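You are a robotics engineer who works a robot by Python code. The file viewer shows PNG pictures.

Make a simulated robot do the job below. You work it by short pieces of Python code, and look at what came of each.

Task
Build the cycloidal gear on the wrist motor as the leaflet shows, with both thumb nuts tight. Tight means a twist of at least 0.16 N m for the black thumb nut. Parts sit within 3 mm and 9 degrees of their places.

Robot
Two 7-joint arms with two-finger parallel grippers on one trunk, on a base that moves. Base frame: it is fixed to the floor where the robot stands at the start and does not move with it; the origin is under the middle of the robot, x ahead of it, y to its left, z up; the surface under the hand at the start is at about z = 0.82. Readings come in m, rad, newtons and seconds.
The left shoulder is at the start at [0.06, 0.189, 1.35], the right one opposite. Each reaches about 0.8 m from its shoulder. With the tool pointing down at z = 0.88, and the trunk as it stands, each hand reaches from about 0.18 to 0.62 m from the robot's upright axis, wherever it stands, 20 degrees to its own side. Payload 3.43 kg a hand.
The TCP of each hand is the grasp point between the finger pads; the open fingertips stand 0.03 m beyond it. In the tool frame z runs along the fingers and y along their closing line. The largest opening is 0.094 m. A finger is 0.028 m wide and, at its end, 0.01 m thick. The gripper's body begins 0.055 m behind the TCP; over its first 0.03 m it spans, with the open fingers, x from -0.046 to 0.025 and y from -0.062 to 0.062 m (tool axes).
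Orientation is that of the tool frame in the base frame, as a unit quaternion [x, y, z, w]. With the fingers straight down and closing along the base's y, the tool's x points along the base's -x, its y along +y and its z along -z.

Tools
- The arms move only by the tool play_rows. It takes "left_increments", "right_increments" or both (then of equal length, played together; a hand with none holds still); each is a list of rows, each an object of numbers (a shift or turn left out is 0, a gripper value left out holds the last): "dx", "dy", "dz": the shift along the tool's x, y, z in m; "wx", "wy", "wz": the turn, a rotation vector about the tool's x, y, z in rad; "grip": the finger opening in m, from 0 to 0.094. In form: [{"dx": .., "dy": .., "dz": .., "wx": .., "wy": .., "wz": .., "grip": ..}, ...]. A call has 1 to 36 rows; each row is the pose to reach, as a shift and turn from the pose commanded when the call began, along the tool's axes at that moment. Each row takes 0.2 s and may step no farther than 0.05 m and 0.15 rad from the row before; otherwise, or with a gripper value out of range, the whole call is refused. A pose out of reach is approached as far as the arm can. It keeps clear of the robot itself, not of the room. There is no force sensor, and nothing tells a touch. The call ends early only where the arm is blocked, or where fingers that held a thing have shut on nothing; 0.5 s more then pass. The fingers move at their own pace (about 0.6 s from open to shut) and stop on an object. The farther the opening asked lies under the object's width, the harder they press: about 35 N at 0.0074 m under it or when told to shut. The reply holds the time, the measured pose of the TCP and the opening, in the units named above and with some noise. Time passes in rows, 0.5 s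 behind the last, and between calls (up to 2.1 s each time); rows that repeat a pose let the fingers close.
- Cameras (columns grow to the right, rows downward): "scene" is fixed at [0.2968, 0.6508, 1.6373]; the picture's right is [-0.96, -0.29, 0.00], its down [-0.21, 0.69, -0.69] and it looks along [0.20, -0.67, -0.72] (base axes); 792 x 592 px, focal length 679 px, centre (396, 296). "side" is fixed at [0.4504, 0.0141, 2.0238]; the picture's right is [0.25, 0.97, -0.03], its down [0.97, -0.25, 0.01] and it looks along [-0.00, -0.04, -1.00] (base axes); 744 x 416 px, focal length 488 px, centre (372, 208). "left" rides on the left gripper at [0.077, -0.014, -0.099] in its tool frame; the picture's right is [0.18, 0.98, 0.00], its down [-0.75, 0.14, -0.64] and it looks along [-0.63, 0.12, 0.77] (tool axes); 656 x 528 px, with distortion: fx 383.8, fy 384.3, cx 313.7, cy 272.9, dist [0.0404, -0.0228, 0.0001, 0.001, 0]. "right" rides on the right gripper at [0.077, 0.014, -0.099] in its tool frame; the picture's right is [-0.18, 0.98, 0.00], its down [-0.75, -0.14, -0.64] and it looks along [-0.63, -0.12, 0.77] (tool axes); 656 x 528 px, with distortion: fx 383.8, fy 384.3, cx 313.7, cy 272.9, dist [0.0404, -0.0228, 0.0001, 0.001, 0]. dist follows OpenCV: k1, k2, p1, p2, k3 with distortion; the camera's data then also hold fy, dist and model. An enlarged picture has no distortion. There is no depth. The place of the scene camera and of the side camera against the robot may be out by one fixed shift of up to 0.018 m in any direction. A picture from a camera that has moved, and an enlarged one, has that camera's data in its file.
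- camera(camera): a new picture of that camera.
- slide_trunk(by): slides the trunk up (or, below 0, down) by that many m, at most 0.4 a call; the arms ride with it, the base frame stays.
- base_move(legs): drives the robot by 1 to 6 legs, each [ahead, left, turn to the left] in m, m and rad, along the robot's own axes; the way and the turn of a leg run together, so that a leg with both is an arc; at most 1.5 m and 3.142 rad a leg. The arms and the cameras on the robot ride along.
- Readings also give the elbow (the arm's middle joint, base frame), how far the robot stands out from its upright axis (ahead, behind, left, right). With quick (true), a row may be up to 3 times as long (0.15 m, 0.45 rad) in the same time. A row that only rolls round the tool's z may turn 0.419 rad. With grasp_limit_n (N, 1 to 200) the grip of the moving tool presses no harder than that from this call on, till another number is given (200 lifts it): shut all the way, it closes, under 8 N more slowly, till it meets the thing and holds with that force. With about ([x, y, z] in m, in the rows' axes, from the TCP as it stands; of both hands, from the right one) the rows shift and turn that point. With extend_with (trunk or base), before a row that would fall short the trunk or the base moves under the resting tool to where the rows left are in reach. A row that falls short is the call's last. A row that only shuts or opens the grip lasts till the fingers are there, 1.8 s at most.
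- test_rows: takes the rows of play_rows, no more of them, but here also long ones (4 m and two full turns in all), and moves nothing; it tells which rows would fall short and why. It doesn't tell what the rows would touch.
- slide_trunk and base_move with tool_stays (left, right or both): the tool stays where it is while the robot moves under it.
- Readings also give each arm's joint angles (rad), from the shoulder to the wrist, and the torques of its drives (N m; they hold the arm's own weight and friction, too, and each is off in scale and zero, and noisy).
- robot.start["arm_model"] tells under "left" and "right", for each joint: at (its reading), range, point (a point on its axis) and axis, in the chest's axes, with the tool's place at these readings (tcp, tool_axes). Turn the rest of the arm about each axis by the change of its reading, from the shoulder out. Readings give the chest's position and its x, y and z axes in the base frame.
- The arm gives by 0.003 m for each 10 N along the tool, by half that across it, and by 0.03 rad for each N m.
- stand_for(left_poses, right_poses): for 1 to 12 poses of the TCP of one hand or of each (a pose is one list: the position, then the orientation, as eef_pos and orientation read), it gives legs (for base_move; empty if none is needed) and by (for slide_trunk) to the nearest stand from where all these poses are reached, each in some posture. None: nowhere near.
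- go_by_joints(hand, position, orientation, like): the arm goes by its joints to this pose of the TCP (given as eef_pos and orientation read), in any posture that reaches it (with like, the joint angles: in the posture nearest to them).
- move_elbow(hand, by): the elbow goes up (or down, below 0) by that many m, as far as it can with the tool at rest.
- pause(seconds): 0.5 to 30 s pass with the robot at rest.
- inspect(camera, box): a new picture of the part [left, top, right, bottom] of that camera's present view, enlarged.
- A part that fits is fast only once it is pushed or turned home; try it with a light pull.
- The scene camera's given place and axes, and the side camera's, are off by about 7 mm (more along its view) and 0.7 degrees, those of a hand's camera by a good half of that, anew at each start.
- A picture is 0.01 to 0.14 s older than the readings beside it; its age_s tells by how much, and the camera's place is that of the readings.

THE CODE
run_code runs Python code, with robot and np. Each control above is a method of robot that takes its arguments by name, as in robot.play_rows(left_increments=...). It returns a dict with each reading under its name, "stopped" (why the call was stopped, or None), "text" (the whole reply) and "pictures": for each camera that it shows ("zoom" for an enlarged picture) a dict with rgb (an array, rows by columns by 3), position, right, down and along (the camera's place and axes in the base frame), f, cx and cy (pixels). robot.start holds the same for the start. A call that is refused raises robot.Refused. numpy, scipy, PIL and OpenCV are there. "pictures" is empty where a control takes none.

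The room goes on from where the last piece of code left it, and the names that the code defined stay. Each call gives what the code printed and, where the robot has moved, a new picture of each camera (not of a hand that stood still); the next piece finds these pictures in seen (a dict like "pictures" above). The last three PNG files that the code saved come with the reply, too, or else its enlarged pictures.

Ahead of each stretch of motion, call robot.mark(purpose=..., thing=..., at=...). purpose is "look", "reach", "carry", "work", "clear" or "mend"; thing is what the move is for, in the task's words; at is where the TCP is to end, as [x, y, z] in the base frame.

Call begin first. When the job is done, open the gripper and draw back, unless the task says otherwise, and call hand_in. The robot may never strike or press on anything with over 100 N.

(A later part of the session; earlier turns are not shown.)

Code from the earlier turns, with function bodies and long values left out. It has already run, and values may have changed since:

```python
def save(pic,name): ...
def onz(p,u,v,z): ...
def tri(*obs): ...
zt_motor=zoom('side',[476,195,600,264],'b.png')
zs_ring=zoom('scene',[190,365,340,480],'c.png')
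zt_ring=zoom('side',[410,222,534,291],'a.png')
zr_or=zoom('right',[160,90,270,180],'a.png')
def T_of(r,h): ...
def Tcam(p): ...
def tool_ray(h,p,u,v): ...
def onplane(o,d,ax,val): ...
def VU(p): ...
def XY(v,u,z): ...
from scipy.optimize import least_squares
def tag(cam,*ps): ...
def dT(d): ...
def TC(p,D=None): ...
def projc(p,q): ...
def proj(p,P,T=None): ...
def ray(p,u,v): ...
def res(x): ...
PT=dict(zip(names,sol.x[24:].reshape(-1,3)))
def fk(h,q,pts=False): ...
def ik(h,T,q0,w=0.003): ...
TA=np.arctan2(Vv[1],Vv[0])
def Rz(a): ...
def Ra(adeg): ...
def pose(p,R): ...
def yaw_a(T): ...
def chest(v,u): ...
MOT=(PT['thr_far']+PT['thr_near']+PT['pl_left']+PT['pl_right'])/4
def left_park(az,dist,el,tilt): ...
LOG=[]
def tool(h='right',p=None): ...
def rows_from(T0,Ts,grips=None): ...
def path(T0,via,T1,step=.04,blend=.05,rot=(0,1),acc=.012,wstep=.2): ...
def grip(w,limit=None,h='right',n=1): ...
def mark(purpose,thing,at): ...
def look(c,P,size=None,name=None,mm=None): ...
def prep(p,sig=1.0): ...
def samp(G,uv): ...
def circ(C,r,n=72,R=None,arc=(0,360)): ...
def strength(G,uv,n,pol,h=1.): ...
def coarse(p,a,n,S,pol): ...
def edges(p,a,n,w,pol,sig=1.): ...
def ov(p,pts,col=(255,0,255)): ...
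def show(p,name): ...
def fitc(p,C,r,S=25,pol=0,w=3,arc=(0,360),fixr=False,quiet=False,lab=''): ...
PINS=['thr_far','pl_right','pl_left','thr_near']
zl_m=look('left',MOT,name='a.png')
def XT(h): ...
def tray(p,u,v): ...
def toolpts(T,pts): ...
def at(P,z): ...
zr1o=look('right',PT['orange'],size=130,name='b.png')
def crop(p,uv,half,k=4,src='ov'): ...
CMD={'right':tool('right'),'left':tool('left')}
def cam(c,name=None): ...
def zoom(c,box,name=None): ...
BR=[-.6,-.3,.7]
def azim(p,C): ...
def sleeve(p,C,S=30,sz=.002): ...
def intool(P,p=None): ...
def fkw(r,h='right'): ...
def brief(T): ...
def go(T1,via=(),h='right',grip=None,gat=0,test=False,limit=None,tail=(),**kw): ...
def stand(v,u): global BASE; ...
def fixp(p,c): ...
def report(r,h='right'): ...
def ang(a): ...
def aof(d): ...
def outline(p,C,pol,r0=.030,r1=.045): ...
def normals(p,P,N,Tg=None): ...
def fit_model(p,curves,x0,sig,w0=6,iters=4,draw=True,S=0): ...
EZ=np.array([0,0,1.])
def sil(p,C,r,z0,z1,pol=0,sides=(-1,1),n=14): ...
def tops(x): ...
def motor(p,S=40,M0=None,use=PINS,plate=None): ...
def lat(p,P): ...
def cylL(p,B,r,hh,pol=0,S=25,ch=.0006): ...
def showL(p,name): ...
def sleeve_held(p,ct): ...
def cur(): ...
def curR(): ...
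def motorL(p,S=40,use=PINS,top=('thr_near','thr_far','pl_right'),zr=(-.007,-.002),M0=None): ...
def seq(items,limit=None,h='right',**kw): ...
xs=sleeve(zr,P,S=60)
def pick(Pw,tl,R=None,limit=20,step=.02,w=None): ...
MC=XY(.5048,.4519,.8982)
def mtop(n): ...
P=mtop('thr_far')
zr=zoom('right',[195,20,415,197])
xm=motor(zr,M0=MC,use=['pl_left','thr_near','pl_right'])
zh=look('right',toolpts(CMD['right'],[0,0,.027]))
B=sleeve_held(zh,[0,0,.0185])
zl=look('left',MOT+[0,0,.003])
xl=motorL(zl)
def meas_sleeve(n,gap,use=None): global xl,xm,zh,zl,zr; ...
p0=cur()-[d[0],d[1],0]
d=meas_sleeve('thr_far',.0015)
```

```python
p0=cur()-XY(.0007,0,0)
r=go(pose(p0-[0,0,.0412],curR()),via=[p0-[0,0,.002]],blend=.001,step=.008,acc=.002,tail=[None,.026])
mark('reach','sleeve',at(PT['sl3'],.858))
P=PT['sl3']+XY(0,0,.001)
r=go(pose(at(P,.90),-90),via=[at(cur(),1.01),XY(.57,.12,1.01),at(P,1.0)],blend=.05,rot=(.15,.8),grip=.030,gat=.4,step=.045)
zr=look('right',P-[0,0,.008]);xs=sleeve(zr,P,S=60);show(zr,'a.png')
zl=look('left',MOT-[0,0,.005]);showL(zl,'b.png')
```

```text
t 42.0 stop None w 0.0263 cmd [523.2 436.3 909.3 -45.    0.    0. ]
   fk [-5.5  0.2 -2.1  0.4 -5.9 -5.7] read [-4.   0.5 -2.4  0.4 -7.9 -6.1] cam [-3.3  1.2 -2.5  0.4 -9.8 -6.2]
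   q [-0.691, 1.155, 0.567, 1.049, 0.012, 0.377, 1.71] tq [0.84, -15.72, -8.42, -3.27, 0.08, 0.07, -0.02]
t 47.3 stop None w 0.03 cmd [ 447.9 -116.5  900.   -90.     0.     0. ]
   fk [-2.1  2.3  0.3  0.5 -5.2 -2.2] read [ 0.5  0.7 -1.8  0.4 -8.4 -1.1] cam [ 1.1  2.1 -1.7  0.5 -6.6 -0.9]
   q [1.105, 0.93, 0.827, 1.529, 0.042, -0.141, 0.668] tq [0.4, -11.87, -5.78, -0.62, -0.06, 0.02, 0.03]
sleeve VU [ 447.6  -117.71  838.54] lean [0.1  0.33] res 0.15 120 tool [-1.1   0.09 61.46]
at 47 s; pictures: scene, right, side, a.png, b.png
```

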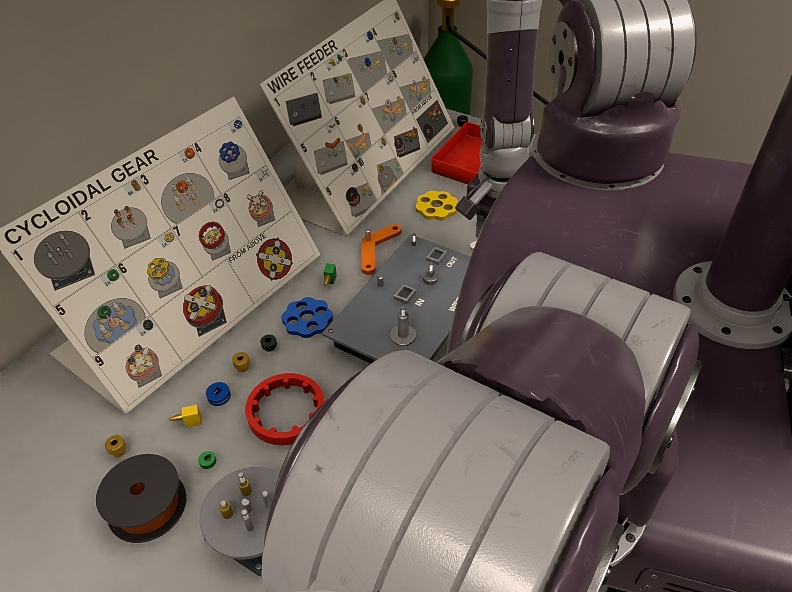

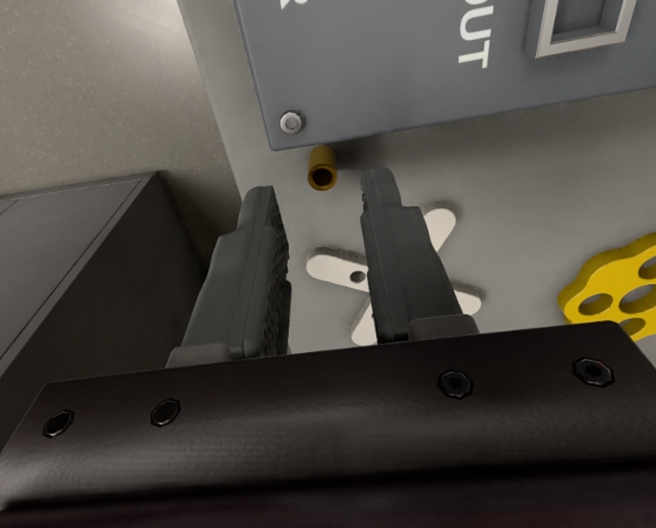

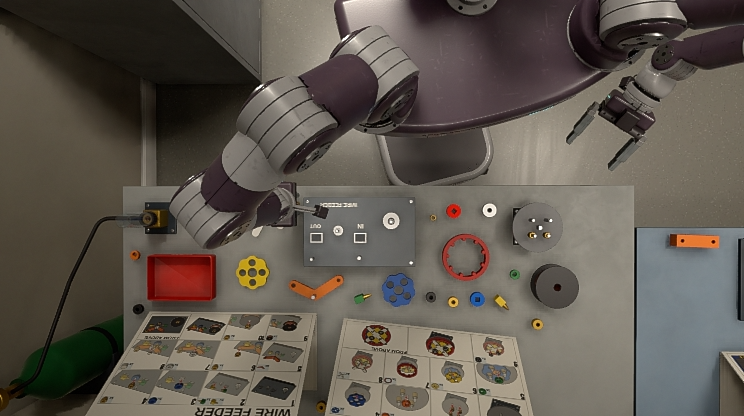

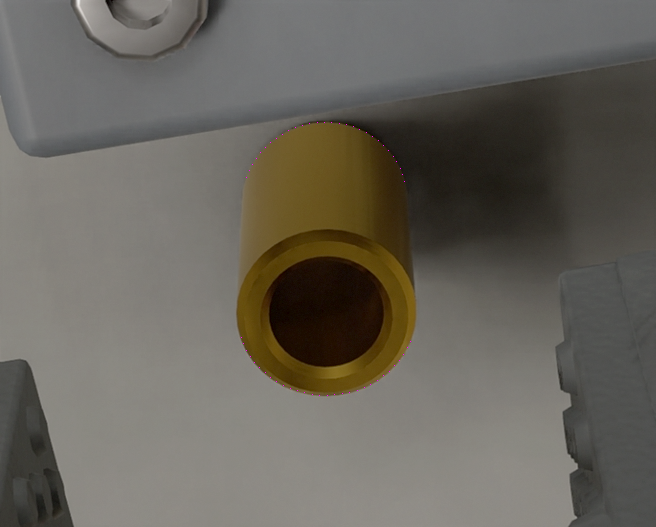

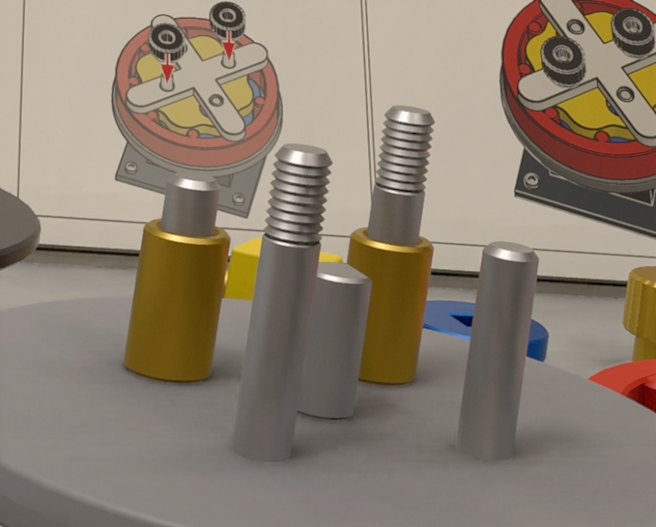

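```python
print('plate edge in tool',intool(onz(LOG[-1][4],330,143,.858))*1000)
def occ_boxes(w,extra=()):
    h=w/2;b=[]
    for s in(-1,1):
        for y0,y1,z0,z1 in((h-.0003,h+.011,0,.0305),(h-.0025,h+.0155,-.06,.005)):
            b.append((np.array([-.0145,min(s*y0,s*y1),z0]),np.array([.0145,max(s*y0,s*y1),z1])))
    b.append((np.array([-.046,-.05,-.1]),np.array([.025,.05,-.055])))
    return b+[(np.array(a),np.array(c)) for a,c in extra]
def visible(p,P):
    ok=np.ones(len(P),bool)
    if 'occ' in p:
        o=intool(TC(p)[:3,3],p);D=intool(P,p)-o
        for lo,hi in p['occ']:
            t0=(lo-o)/D;t1=(hi-o)/D;a=np.minimum(t0,t1).max(1);b=np.maximum(t0,t1).min(1);ok&=~((a<b)&(a<.999)&(b>0))
    o=TC(p)[:3,3]
    for C,r,z0,z1 in p.get('cyl',[]):
        D=P-o;oc=(o-C)[:2];A=(D[:,:2]**2).sum(1);Bq=D[:,:2]@oc;disc=Bq**2-A*(oc@oc-r*r);sq=np.sqrt(np.maximum(disc,0))
        tz=np.sort(np.c_[(z0-o[2])/D[:,2],(z1-o[2])/D[:,2]],1);a=np.maximum((-Bq-sq)/A,tz[:,0]);b=np.minimum((-Bq+sq)/A,tz[:,1]);ok&=~((disc>0)&(a<b)&(a<.99))
    return ok
def fit_model(p,curves,x0,sig,w0=6,iters=4,draw=True,S=0):
    x=np.array(x0,float);x0=np.array(x0,float);sig=np.array(sig,float);ps=p if isinstance(p,list) else [p]
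    if S:
        q=ps[0];cs=curves(x,q);an=[normals(q,c[0],c[1],*c[3:]) for c in cs];vs=np.concatenate([visible(q,c[0]) for c in cs])
        sh=coarse(q,np.vstack([a for a,n in an])[vs],np.vstack([n for a,n in an])[vs],S,cs[0][2] if all(np.all(np.array(c[2])==np.array(cs[0][2])) for c in cs) else 0)
        o,d=ray(q,*(proj(q,x[:3])[0]+sh))
        x[:3]=o+d*(x[2]-o[2])/d[2] if abs(d[2])>.5 else o+d*np.linalg.norm(x[:3]-o);x0=x.copy()
    for it in range(iters):
        E=[]
        for q in ps:
            for c in curves(x,q):
                a,n=normals(q,c[0],c[1],*c[3:]);e,ok,m=edges(q,a,n,max(2,w0/(1.7**it)),c[2]);E.append((e,n,ok&visible(q,c[0])))
        def f(y):
            A=[proj(q,c[0]) for q in ps for c in curves(y,q)]
            return np.concatenate([np.sum((a-e)*n,1)[ok] for a,(e,n,ok) in zip(A,E)])
        wt=np.ones(len(f(x)))
        for k in range(3):
            s=least_squares(lambda y:np.r_[f(y)*wt,(y-x0)/sig],x,x_scale=sig);x=s.x;wt=1/np.sqrt(1+(f(x)/(1.5 if it==0 else .5))**2)
    if draw:
        for q in ps:
            for c in curves(x,q): ov(q,proj(q,c[0][visible(q,c[0])]))
    return x,np.median(np.abs(f(x))),len(f(x))
def width(): return LOG[-1][1]['right_gripper_width']
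def meas_sleeve(n,box):
    global zr,zh,zl,xm,xl
    zh=look('right',toolpts(CMD['right'],[0,0,.027]));B=sleeve_held(zh,[0,0,.018])
    zr=zoom('right',box);zr['occ']=occ_boxes(width());zr['cyl']=[(B,.0067,B[2],B[2]+.02)];xm=motor(zr,M0=MC,S=24)
    zl=look('left',MOT+[0,0,.003]);d=B-tops(xm)[n];t=lat(zl,B);print('offset VU',VU(d)*1000,'lateral',d@t*1000)
    xl=motorL(zl);b=cylL(zl,tops(xl)[n]+d,.0065,.005,BR)
    show(zr,'a.png');showL(zl,'b.png')
    return d+t*.7*((b-tops(xl)[n]-d)@t)
assert intool(onz(LOG[-1][4],330,143,.858))[0]>.017
r=pick(xs[:3],[0.0005,0,.0185],limit=14)
MC=XY(.5058,.4533,.8990)
mark('carry','sleeve',at(mtop('thr_near'),.908))
P=mtop('thr_near')
r=go(pose(P+[0,0,.047],-45),via=[at(cur(),1.01),XY(.57,.12,1.01),at(P,1.01)],blend=.05,rot=(.2,.9),step=.045)
d=meas_sleeve('thr_near',[210,120,430,297])
```

```text
plate edge in tool [20.9156  5.9428 42.    ]
t 50.0 stop None w 0.0124 cmd [ 447.6 -118.2  857.   -90.     0.     0. ]
   fk [-2.6  1.8  0.4  0.5 -5.8 -2.7] read [ -1.3   0.6  -0.5   0.4 -10.    0.1] cam [ 0.4  2.   0.   0.4 -9.1 -0.7]
   q [1.112, 1.093, 0.81, 1.389, 0.045, -0.147, 0.658] tq [-0.41, -11.2, -5.67, -1.26, -0.03, 0.13, -0.03]
t 55.5 stop None w 0.0124 cmd [488.5 470.6 957.8 -45.    0.    0. ]
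   fk [-4.9  2.9 -1.1  0.3 -0.9 -5.7] read [-3.7  1.7 -2.   0.4 -1.  -3.9] cam [-2.9  2.5 -2.7  0.3 -3.8 -7.1]
   q [-0.806, 1.126, 0.323, 1.309, 0.002, 0.387, 1.836] tq [0.04, -16.34, -8.37, -3.54, 0.05, -0.02, -0.09]
held top [ 0.32  0.09 18.  ] bottom [ 0.79  0.05 37.5 ] res 0.19 106
motor [503.73 455.61 899.38] ang -0.01 res 0.41 18
offset VU [ 1.4594 -1.9535  9.116 ] lateral -1.0940500099836938
motorL [505.13 450.38 899.11] ang -0.15 res 0.41 225
cylL lateral 1.43 up -0.69 res 0.38 42 lat dir [ 0.4586  0.8887 -0.    ]
at 55 s; pictures: scene, right, side, a.png, b.png
```

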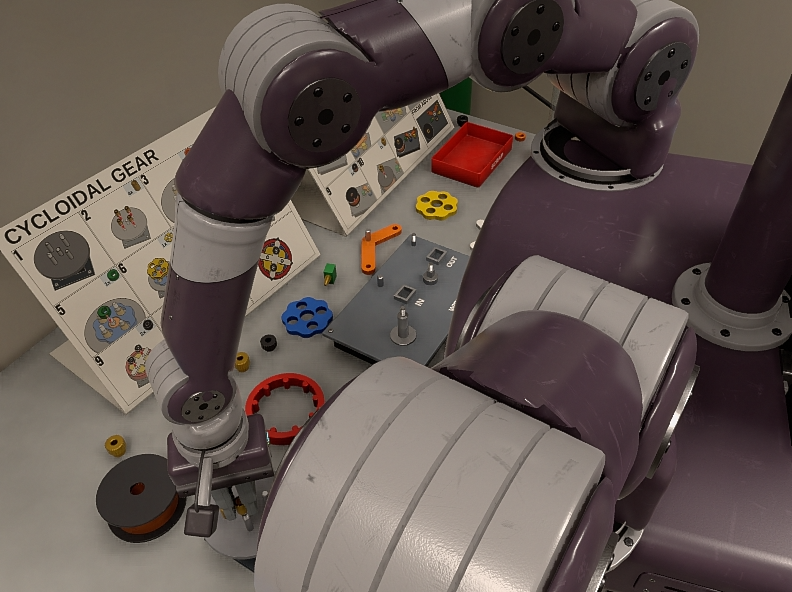

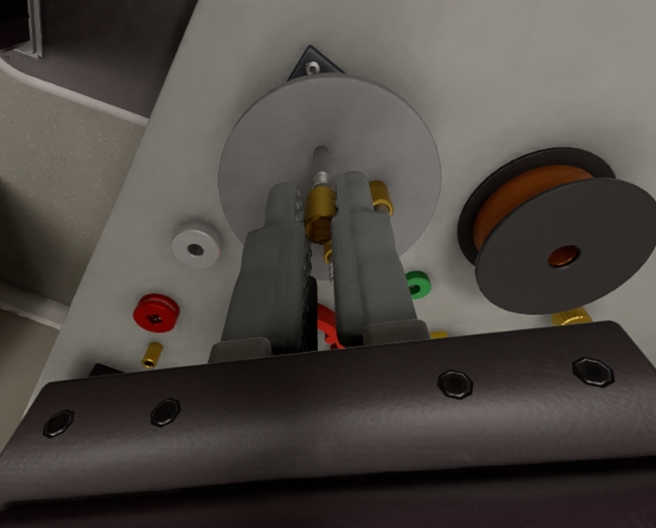

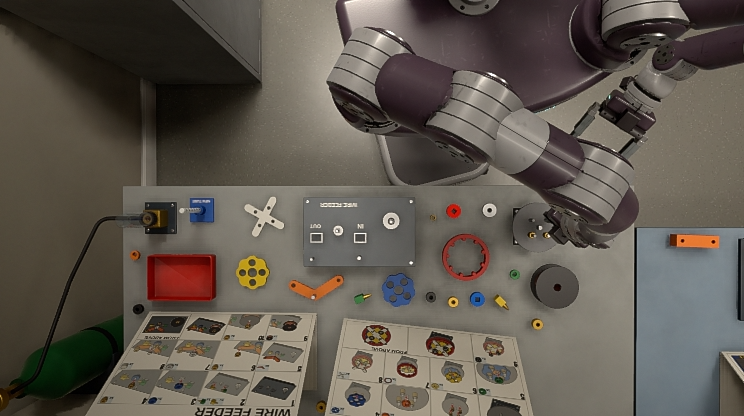

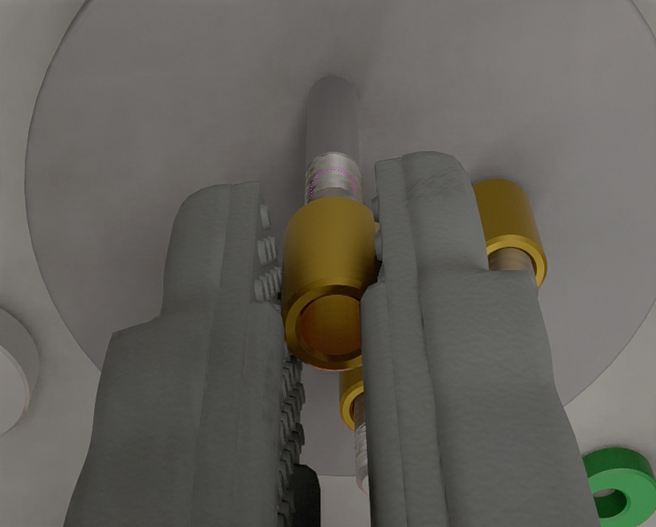

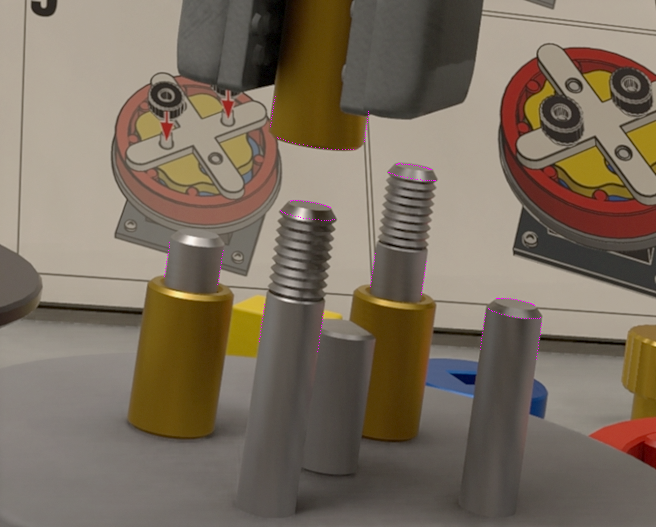

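```python
for l in LOG:
    if l[1]['t'] in(21.0,23.0,38.5,39.6,42.0):
        p=l[4];p['occ']=occ_boxes(l[1]['right_gripper_width'],[([-.007,-.007,.017],[.007,.007,.039])])
        x=motor(p,M0=MC,S=10,use=[n for n in PINS if n!=('pl_left' if l[1]['t']<30 else 'thr_far')])
        def cv(y,q): return [(*circ(x[:3]+[0,0,y[0]],y[1],180),0)]
        y,rs,n=fit_model(p,cv,[-.029,.058],[.003,.003],w0=4);print('   plate',y*1000,rs,n)
        def cv(y,q): return [(*circ(y[:3]+[0,0,-.029],.058,180),0)]
        y,rs,n=fit_model(p,cv,x[:3],[.003,.003,.003],w0=4);print('   plate',VU(y-x[:3])*1000,rs,n)
def plate(p,S=16):
    def cv(y,q): return [(*circ(y[:3]+[0,0,-.029],.058,240),0)]
    y,rs,n=fit_model(p,cv,MC,[.003,.003,.003],w0=5,S=S);print('plate',VU(y)*1000,rs,n);return np.r_[y,0]
zr=zoom('right',[200,60,460,269]);zr['occ']=occ_boxes(width());xm=plate(zr);show(zr,'a.png')
p=LOG[-1][4];p['occ']=occ_boxes(width());plate(p)
B=sleeve_held(zh,[0,0,.018]);d=B-tops(xm)['thr_near'];print(VU(d)*1000,d@lat(zl,B)*1000)
```

```text
motor [504.71 451.48 899.28] ang -0.05 res 0.11 120
   plate [-28.817   57.8526] 0.2796582303164102 95
   plate [ 0.0745 -0.1224 -0.2298] 0.17855013538820302 90
motor [504.85 452.01 897.96] ang -0.09 res 0.12 116
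   plate [-28.737  57.756] 0.4960319862359752 97
   plate [ 0.1275 -0.1908 -0.2664] 0.10400427413330798 98
motor [506.64 453.18 899.53] ang -0.11 res 0.11 119
   plate [-28.7466  58.0571] 0.29150666823146476 99
   plate [-0.1302 -0.0311  0.452 ] 0.1032036577384581 99
motor [505.7  453.42 898.95] ang -0.06 res 0.15 120
   plate [-28.7177  57.9823] 0.3057458611880792 99
   plate [-0.1343 -0.0692  0.2015] 0.10066714809244394 98
motor [506.99 454.21 899.55] ang -0.00 res 0.20 115
   plate [-29.0327  57.9633] 0.4043058431391923 96
   plate [-0.1421 -0.0778 -0.1056] 0.10639353434302118 96
plate [506.1838 451.9745 899.0795] 0.3097179420685508 161
plate [506.2912 451.8895 899.3519] 0.29970769762033445 171
held top [ 0.32  0.09 18.  ] bottom [ 0.79  0.05 37.5 ] res 0.19 106
[-0.9973  1.68    9.4211] 1.056221537026945
at 55 s; pictures: a.png
```

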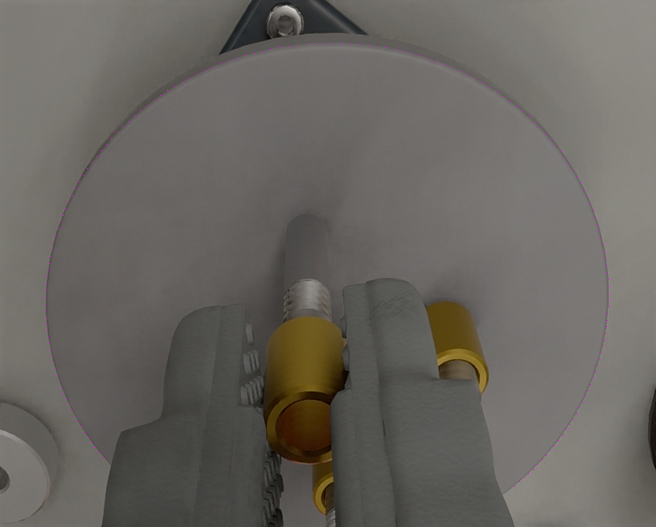

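```python
def rim(q,C,r,ztop,zbot,n=240,pol=0,marg=.0):
    P,N=circ(at(C,ztop),r,n);s=((circ(at(MC,ztop),r,n)[0]-TC(q)[:3,3])*N).sum(1);far=s>marg;near=s<-marg;c=[(P[far],N[far],pol)]
    if zbot is not None and near.sum(): c.append((P[near]+[0,0,zbot-ztop],N[near],pol))
    return c
def plate(p,S=16,pin=None):
    def cv(y,q):
        c=rim(q,y[:3],.058,y[2]-.029,y[2]-.029-y[3])
        if pin: c+=sil(q,tops(np.r_[y[:3],0])[pin],.004,y[2]-.022,y[2]-.002,1)
        return c
    y,rs,n=fit_model(p,cv,np.r_[MC,.006],[.003,.003,.003,.002],w0=7,S=S);print('plate',VU(y[:3])*1000,y[3],rs,n);return np.r_[y[:3],0]
zr.pop('ov');xm=plate(zr,pin='thr_near');t=tops(xm)
ov(zr,proj(zr,circ(t['thr_near']-[0,0,.0403],.004,40)[0]),(0,255,0));ov(zr,proj(zr,circ(t['pl_left']-[0,0,.009],.0065,40)[0]),(0,255,0));show(zr,'a.png')
d=B-t['thr_near'];print(VU(d)*1000,d@lat(zl,B)*1000)
zl.pop('ov');xl=motorL(zl,use=['thr_near'],top=['thr_near']);b=cylL(zl,tops(xl)['thr_near']+d,.0065,.005,BR);crop(zl,proj(zl,tops(xl)['thr_near'])[0],110,3).rotate(180).save('b.png')
```

```text
plate [506.0894 452.0963 899.1406] -0.0007417393736100136 0.22284172067382424 173
[-0.9028  1.5582  9.36  ] 0.9895937966890994
motorL [502.88 451.61 899.61] ang 0.00 res 0.25 56
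cylL lateral -0.78 up -0.48 res 0.40 38 lat dir [ 0.4528  0.8916 -0.    ]
at 55 s; pictures: a.png, b.png
```

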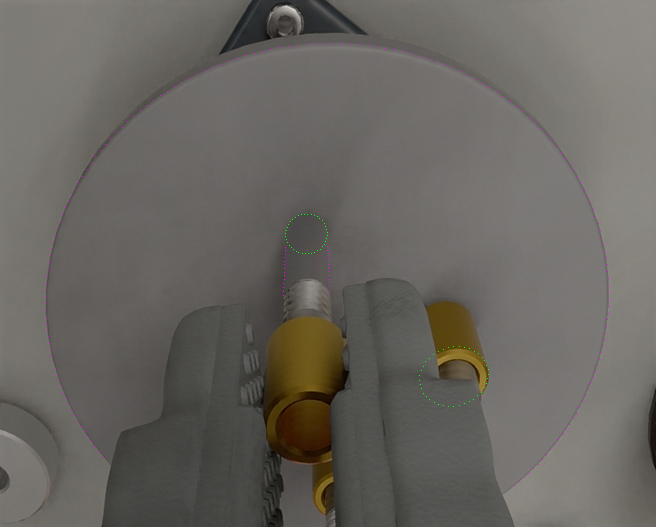

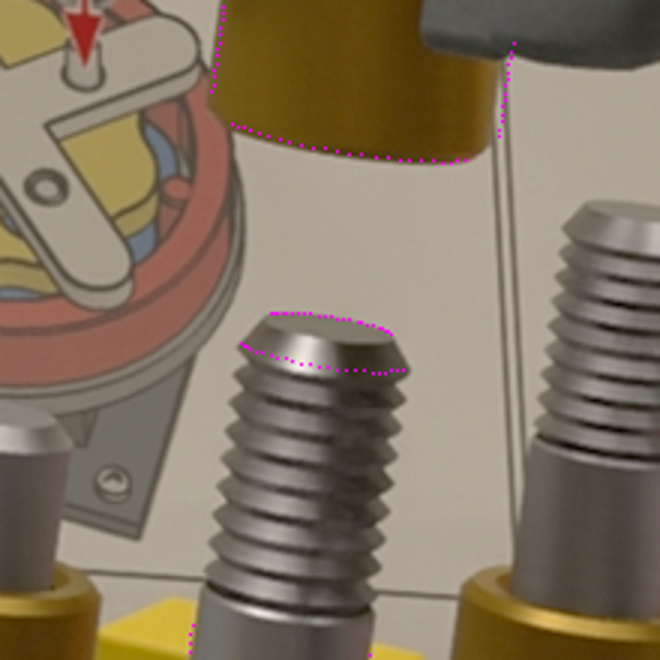

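```python
p0=cur()-XY(-.0009,.0012,0)
r=go(pose(p0-[0,0,.048],curR()),via=[p0-[0,0,.004]],blend=.002,step=.007,acc=.002)
zl=look('left',MOT-[0,0,.005]);showL(zl,'b.png')
```

```text
t 57.8 stop None w 0.0124 cmd [489.4 469.4 909.8 -45.    0.    0. ]
   fk [-4.9  2.2 -0.7  0.2 -2.6 -3.9] read [-2.4  1.6 -1.   0.2 -4.9 -2.8] cam [-2.1  1.6 -1.8  0.2 -4.8 -2. ]
   q [-0.801, 1.272, 0.318, 1.194, 0.009, 0.36, 1.826] tq [0.26, -14.44, -7.78, -1.88, -0.12, 0.46, -0.05]
at 58 s; pictures: scene, right, side, b.png
```

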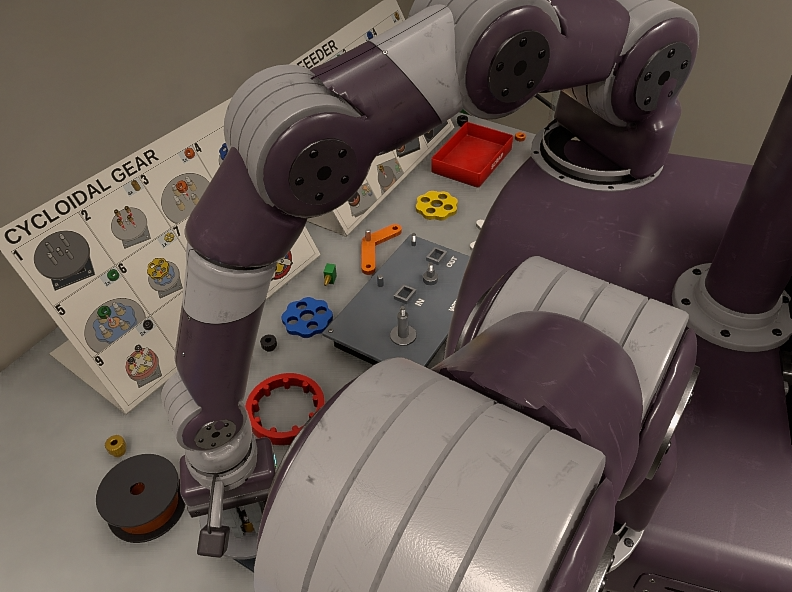

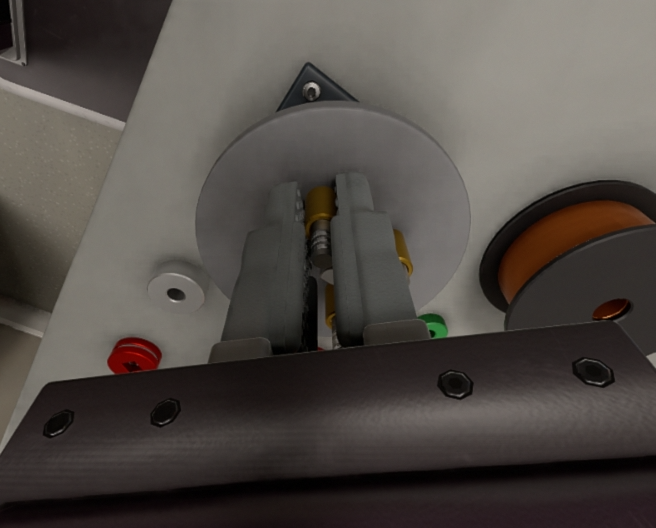

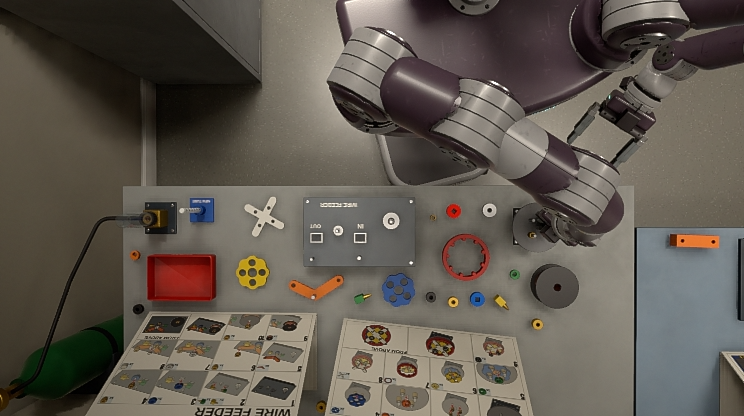

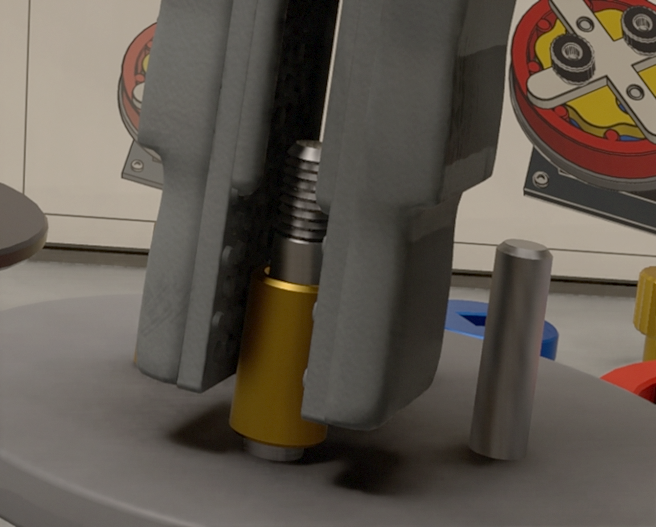

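```python
T1=pose(cur()-[0,0,.001],curR())
r=seq([(T1,None),(T1,.026)])
mark('reach','sleeve',at(PT['sl4'],.858))
P=PT['sl4']+XY(0,-.001,.001)
r=go(pose(at(P,.90),45),via=[at(cur(),.995),at(P,.995)],blend=.04,rot=(.2,.85),grip=.030,gat=.4,step=.04)
zr=look('right',P-[0,0,.008]);xs=sleeve(zr,P,S=60);show(zr,'a.png')
```

```text
t 58.5 stop None w 0.0264 cmd [489.4 469.4 908.8 -45.    0.    0. ]
   fk [-5.  -0.4 -1.   0.2 -3.4 -6.4] read [-3.1  1.4 -1.4  0.3 -5.4 -4.7] cam [-2.9  0.7 -1.2  0.3 -4.3 -4.3]
   q [-0.799, 1.274, 0.319, 1.196, 0.007, 0.358, 1.826] tq [-0.47, -15.87, -8.84, -2.95, -0.13, 0.19, 0.05]
t 62.9 stop None w 0.0302 cmd [482.7 214.9 900.   45.    0.    0. ]
   fk [-3.2  3.1 -1.2  0.1 -2.5 -0.1] read [-1.9  2.6 -1.5  0.2 -4.5 -0.2] cam [-3.   1.9 -1.5  0.1 -5.1 -2. ]
   q [-0.286, 0.595, 1.45, 1.108, -0.391, -0.01, 0.141] tq [-0.07, -9.42, -4.96, -1.31, 0.05, 0.12, 0.02]
sleeve VU [484.34 213.84 839.73] lean [-0.19 -0.18] res 0.11 120 tool [-0.64 -1.99 60.27]
at 63 s; pictures: scene, right, side, a.png
```

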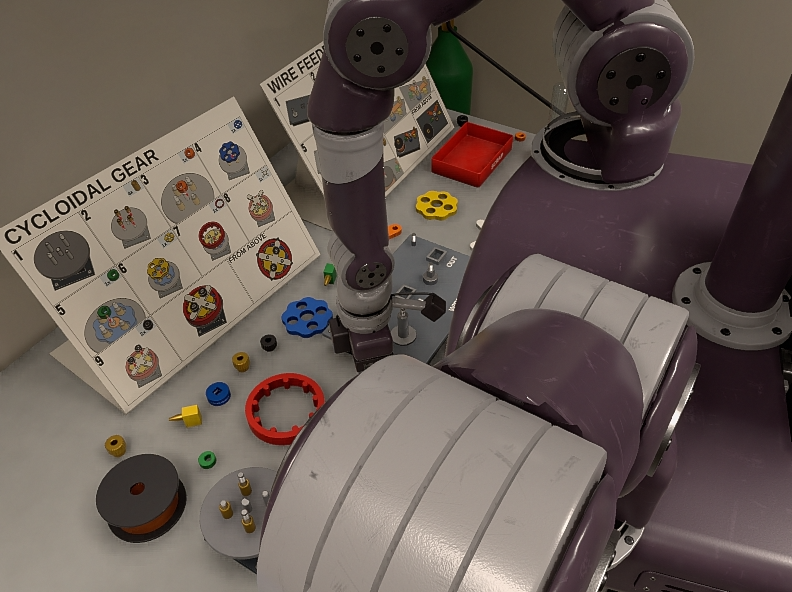

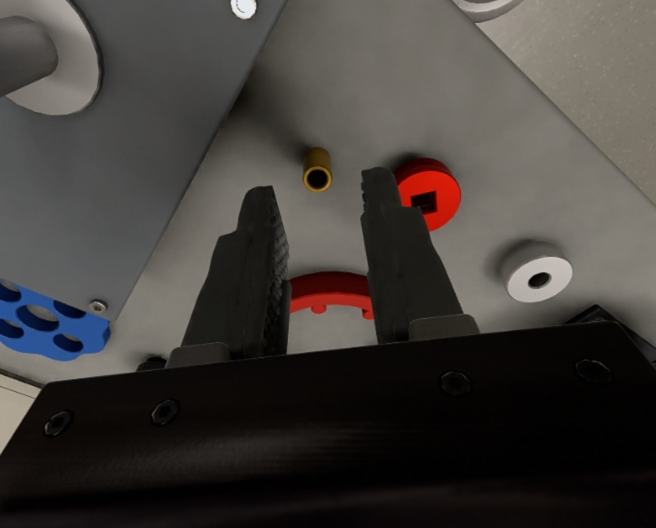

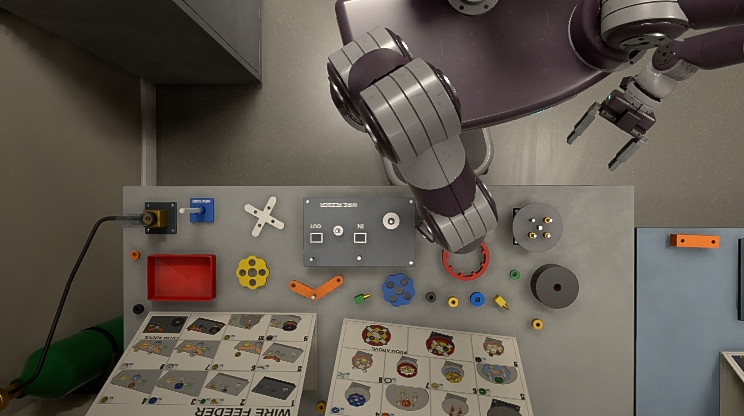

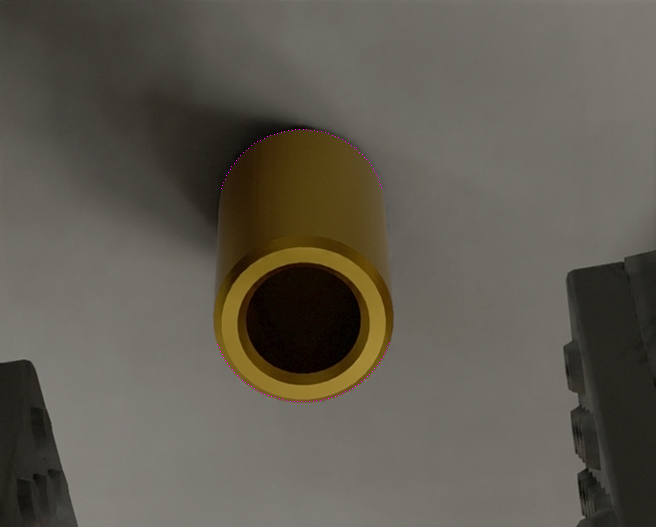

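```python
HS=.0193
r=pick(xs[:3],[0,0,.0185],limit=14,w=.026)
MC=XY(.5055,.4522,.8990)
mark('carry','sleeve',at(mtop('pl_right'),.908))
P=mtop('pl_right')
r=go(pose(P+[0,0,.044],45),via=[at(cur(),.985),at(P,.985)],blend=.04,step=.04)
zh=look('right',toolpts(CMD['right'],[0,0,.027]));B=sleeve_held(zh,[0,0,.018])
zr=zoom('right',[190,60,470,285]);zr['occ']=occ_boxes(width());zr['cyl']=[(B,.0067,B[2],B[2]+.02)];xm=plate(zr,pin='pl_right')
zl=look('left',MOT+[0,0,.003]);d=B-tops(xm)['pl_right'];t=lat(zl,B);print('offset VU',VU(d)*1000,'lateral',d@t*1000)
xl=motorL(zl,top=['thr_near','pl_right']);b=cylL(zl,tops(xl)['pl_right']+d,.0065,.005,BR)
show(zr,'a.png');showL(zl,'b.png')
```

```text
t 65.4 stop None w 0.0123 cmd [484.3 213.8 858.2  45.    0.    0. ]
   fk [-4.5  2.4  0.5  0.2 -5.1 -5.9] read [-3.2  1.5  0.   0.1 -8.7 -4.9] cam [-2.8  1.5  0.5  0.1 -7.9 -5.7]
   q [-0.283, 0.773, 1.468, 0.908, -0.386, 0.0, 0.133] tq [0.11, -10.78, -4.37, -1.44, -0.02, 0.23, 0.01]
t 68.6 stop None w 0.0123 cmd [488.2 434.9 943.   45.    0.    0. ]
   fk [-5.3  3.5 -1.3  0.2 -2.6 -6.8] read [-2.1  1.9 -1.8  0.2 -3.2 -6.4] cam [-2.5  1.2 -2.9  0.1 -4.8 -6.6]
   q [-0.761, 1.093, 0.394, 1.384, 0.005, 0.276, 0.22] tq [0.23, -15.57, -8.07, -2.12, 0.07, 0.06, -0.04]
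held top [-0.4   0.44 18.  ] bottom [-0.55  0.07 37.9 ] res 0.30 104
plate [505.5586 453.0047 898.7659] 0.006216534460729848 0.2057650108014755 169
offset VU [ 0.1405 -0.6145  6.3342] lateral -0.44616848692575106
motorL [505.14 450.61 899.06] ang -0.16 res 0.28 178
cylL lateral 0.16 up -0.35 res 0.58 48 lat dir [ 0.5366  0.8439 -0.    ]
at 69 s; pictures: scene, right, side, a.png, b.png
```

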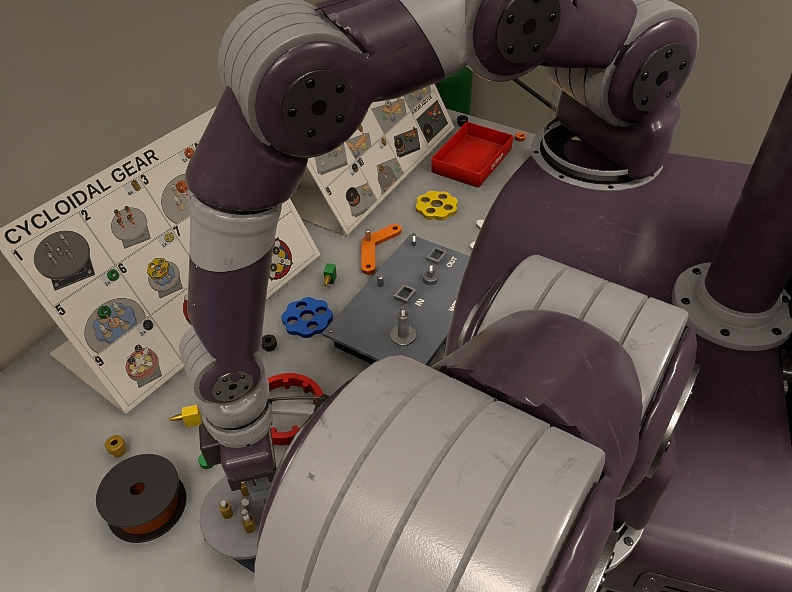

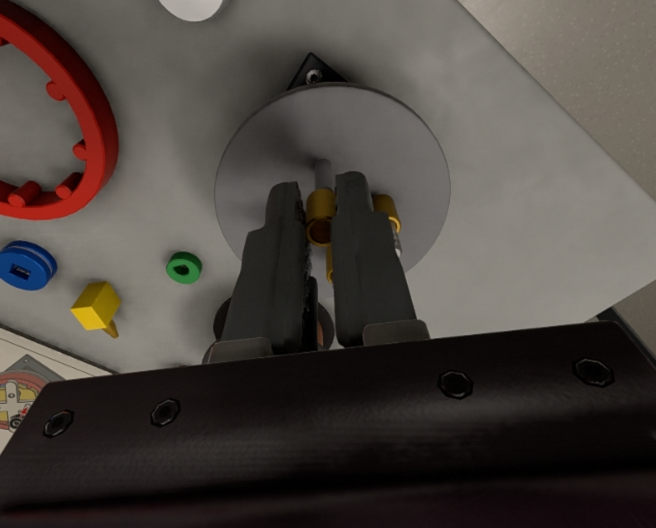

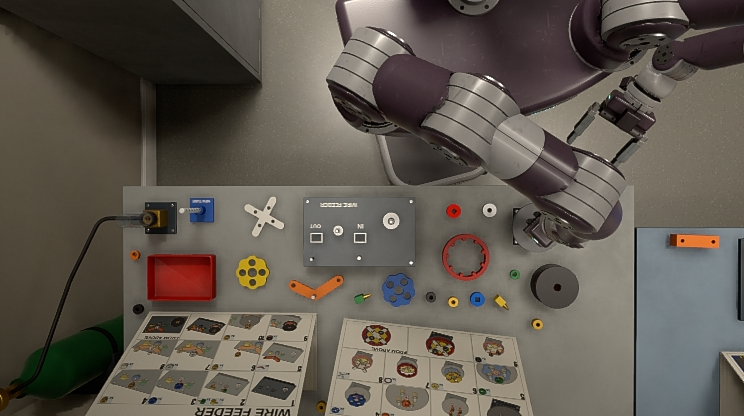

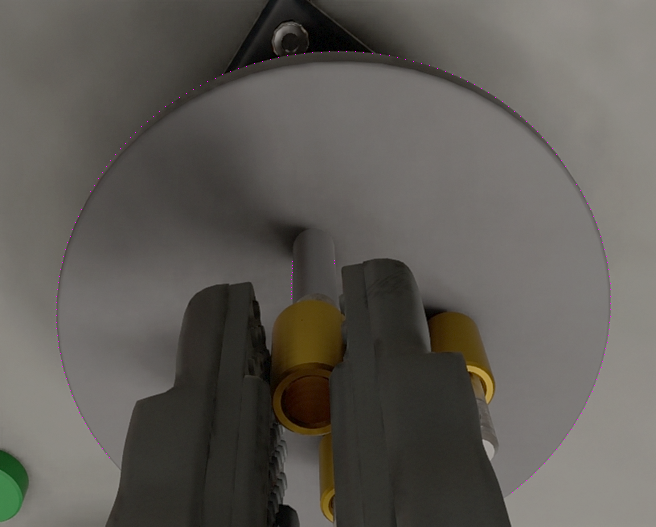

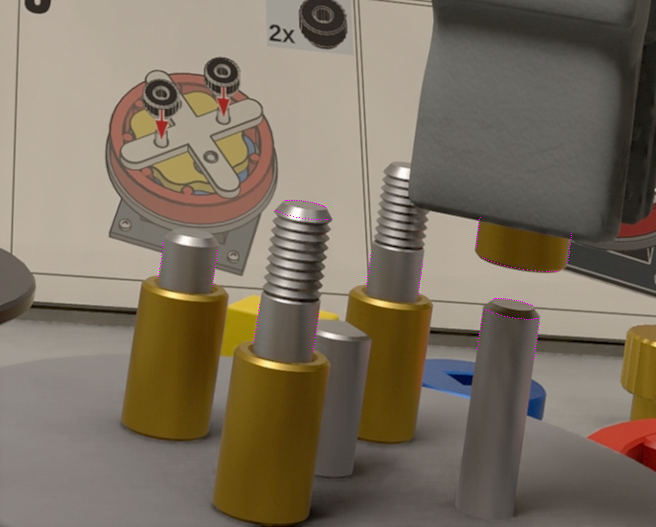

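```python
p0=cur()-XY(.0002,-.0005,0)
r=go(pose(p0-[0,0,.0342],curR()),via=[p0-[0,0,.003]],blend=.002,step=.007,acc=.002,tail=[None,.026])
def dcurves(C,a,r,f,pol,n=50):
    """D outline: centre C, flat facing table angle a at distance f"""
    h=np.degrees(np.arccos(f/r));aw=a+np.degrees(TA);c=np.sqrt(r*r-f*f)*.8;N=ang(a);t=ang(a+90)
    return [(*circ(C,r,n,arc=(aw+h+8,aw+360-h-4)),pol),(C+f*N+np.linspace(-c,c,20)[:,None]*t,np.tile(N,(20,1)),pol)]
OR=[-.8,-.1,.6];GR=[.6,-.7,.4]
for p in(zr1o,zr_or):
    p.pop('ov',None);C0=PT['orange']+([.001,0,0] if p is zr1o else 0);az=azim(p,C0)
    print('flat guess',aof(np.cross(EZ,onz(zr1o,290,263,.827)-onz(zr1o,347,298,.827))))
    def cv(x,q): return [(*circ(x[:3],x[3],60,arc=(az-80,az+80)),OR),(*circ(x[:3]-[0,0,x[4]],x[3],60,arc=(az+100,az+260)),OR)]
    x,rs,n=fit_model(p,cv,np.r_[C0-[0,0,.0007],.0114,.008],[.002,.002,.00001,.001,.002],w0=8,S=30);print('cam',VU(x[:3])*1000,x[3:]*1000,rs,n)
    a0=aof(np.cross(EZ,onz(zr1o,290,263,.827)-onz(zr1o,347,298,.827)))
    def cv(y,q): return dcurves(x[:3]-y[1]*ang(y[0])+y[4]*ang(y[0]+90),y[0],y[2],y[3],[1,0,0])
    y,rs,n=fit_model(p,cv,[a0,.0022,.0053,.0038,0],[5,.001,.001,.001,.001],w0=6);print('  D',y[0],y[1:]*1000,rs,n)
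crop(zr1o,proj(zr1o,PT['orange'])[0]-[0,15],125,3).save('a.png')
for p in(zt_motor,zl_m):
    x=motor(p)
    def cv(y,q): return dcurves(x[:3]+[y[3],y[4],-.0086],y[0],y[1],y[2],-1)
    y,rs,n=fit_model(p,cv,[-90,.0045,.003,0,0],[5,.001,.001,.001,.001],w0=4);print('  shaft',y[0],y[1:]*1000,rs,n)
for p in(zt_ring,zs_ring):
    p.pop('ov',None);C0=PT['green'];az=azim(p,C0)
    a0=aof(np.cross(EZ,onz(zt_ring,627,301,.827)-onz(zt_ring,612,314,.827)))
    def cv(x,q): return [(*circ(x[:3],x[3],60,arc=(az-80,az+80)),GR),(*circ(x[:3]-[0,0,x[4]],x[3],60,arc=(az+100,az+260)),GR)]
    x,rs,n=fit_model(p,cv,np.r_[C0-[0,0,.0007],.0114,.008],[.002,.002,.00001,.001,.002],w0=4,S=10);print('green',a0,VU(x[:3])*1000,x[3:]*1000,rs,n)
    def cv(y,q): return dcurves(x[:3]-y[1]*ang(y[0])+y[4]*ang(y[0]+90),y[0],y[2],y[3],[0,1,0])
    y,rs,n=fit_model(p,cv,[-135,-.0022,.0053,.0038,0],[5,.001,.001,.001,.001],w0=3);print('  D',y[0],y[1:]*1000,rs,n)
crop(zs_ring,proj(zs_ring,PT['green'])[0],60,6).save('b.png')
```

```text
t 71.1 stop None w 0.0261 cmd [488.  435.4 908.8  45.    0.    0. ]
   fk [-5.   3.2 -0.9  0.2 -2.  -4.9] read [-2.1  0.5 -1.9  0.2 -4.2 -4.7] cam [-2.8  1.4 -2.1  0.  -5.5 -4.6]
   q [-0.761, 1.201, 0.389, 1.297, 0.007, 0.258, 0.218] tq [0.55, -15.08, -8.45, -2.31, -0.02, 0.15, -0.01]
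flat guess -25.493969826294165
cam [ 577.1828 -524.806   826.6667] [11.5113  8.4728] 0.10712160665230491 120
  D -25.37765320094473 [2.203  5.2727 3.487  0.0747] 0.10185519707087068 70
flat guess -25.493969826294165
cam [ 575.7932 -525.2191  826.6667] [11.3707  8.454 ] 0.102976980876104 120
  D -25.860430957227845 [2.2376 5.2534 3.5063 0.0078] 0.10615528755451663 70
motor [504.76 454.94 894.93] ang -0.08 res 0.11 160
  shaft -89.9969985293449 [ 4.5268  2.8739  0.0165 -0.0404] 0.09331910508817948 70
motor [505.06 454.3  894.43] ang 0.10 res 0.29 160
  shaft -89.90368812919702 [ 4.5234  2.7288  0.0272 -0.0462] 0.1016050201484216 70
green -138.5942510172452 [620.8619 413.1604 826.8428] [11.2854  8.7911] 0.1924791796791103 120
  D -131.135588454109 [-2.7214  5.4354  3.4977  0.2015] 0.18778041287094324 70
green -138.5942510172452 [620.9046 412.8088 826.8428] [11.3466  8.4021] 0.09640747429126623 120
  D -129.5459669064572 [-2.3009  5.3444  3.3034 -0.086 ] 0.17747021246708505 64
at 71 s; pictures: scene, right, side, a.png, b.png
```

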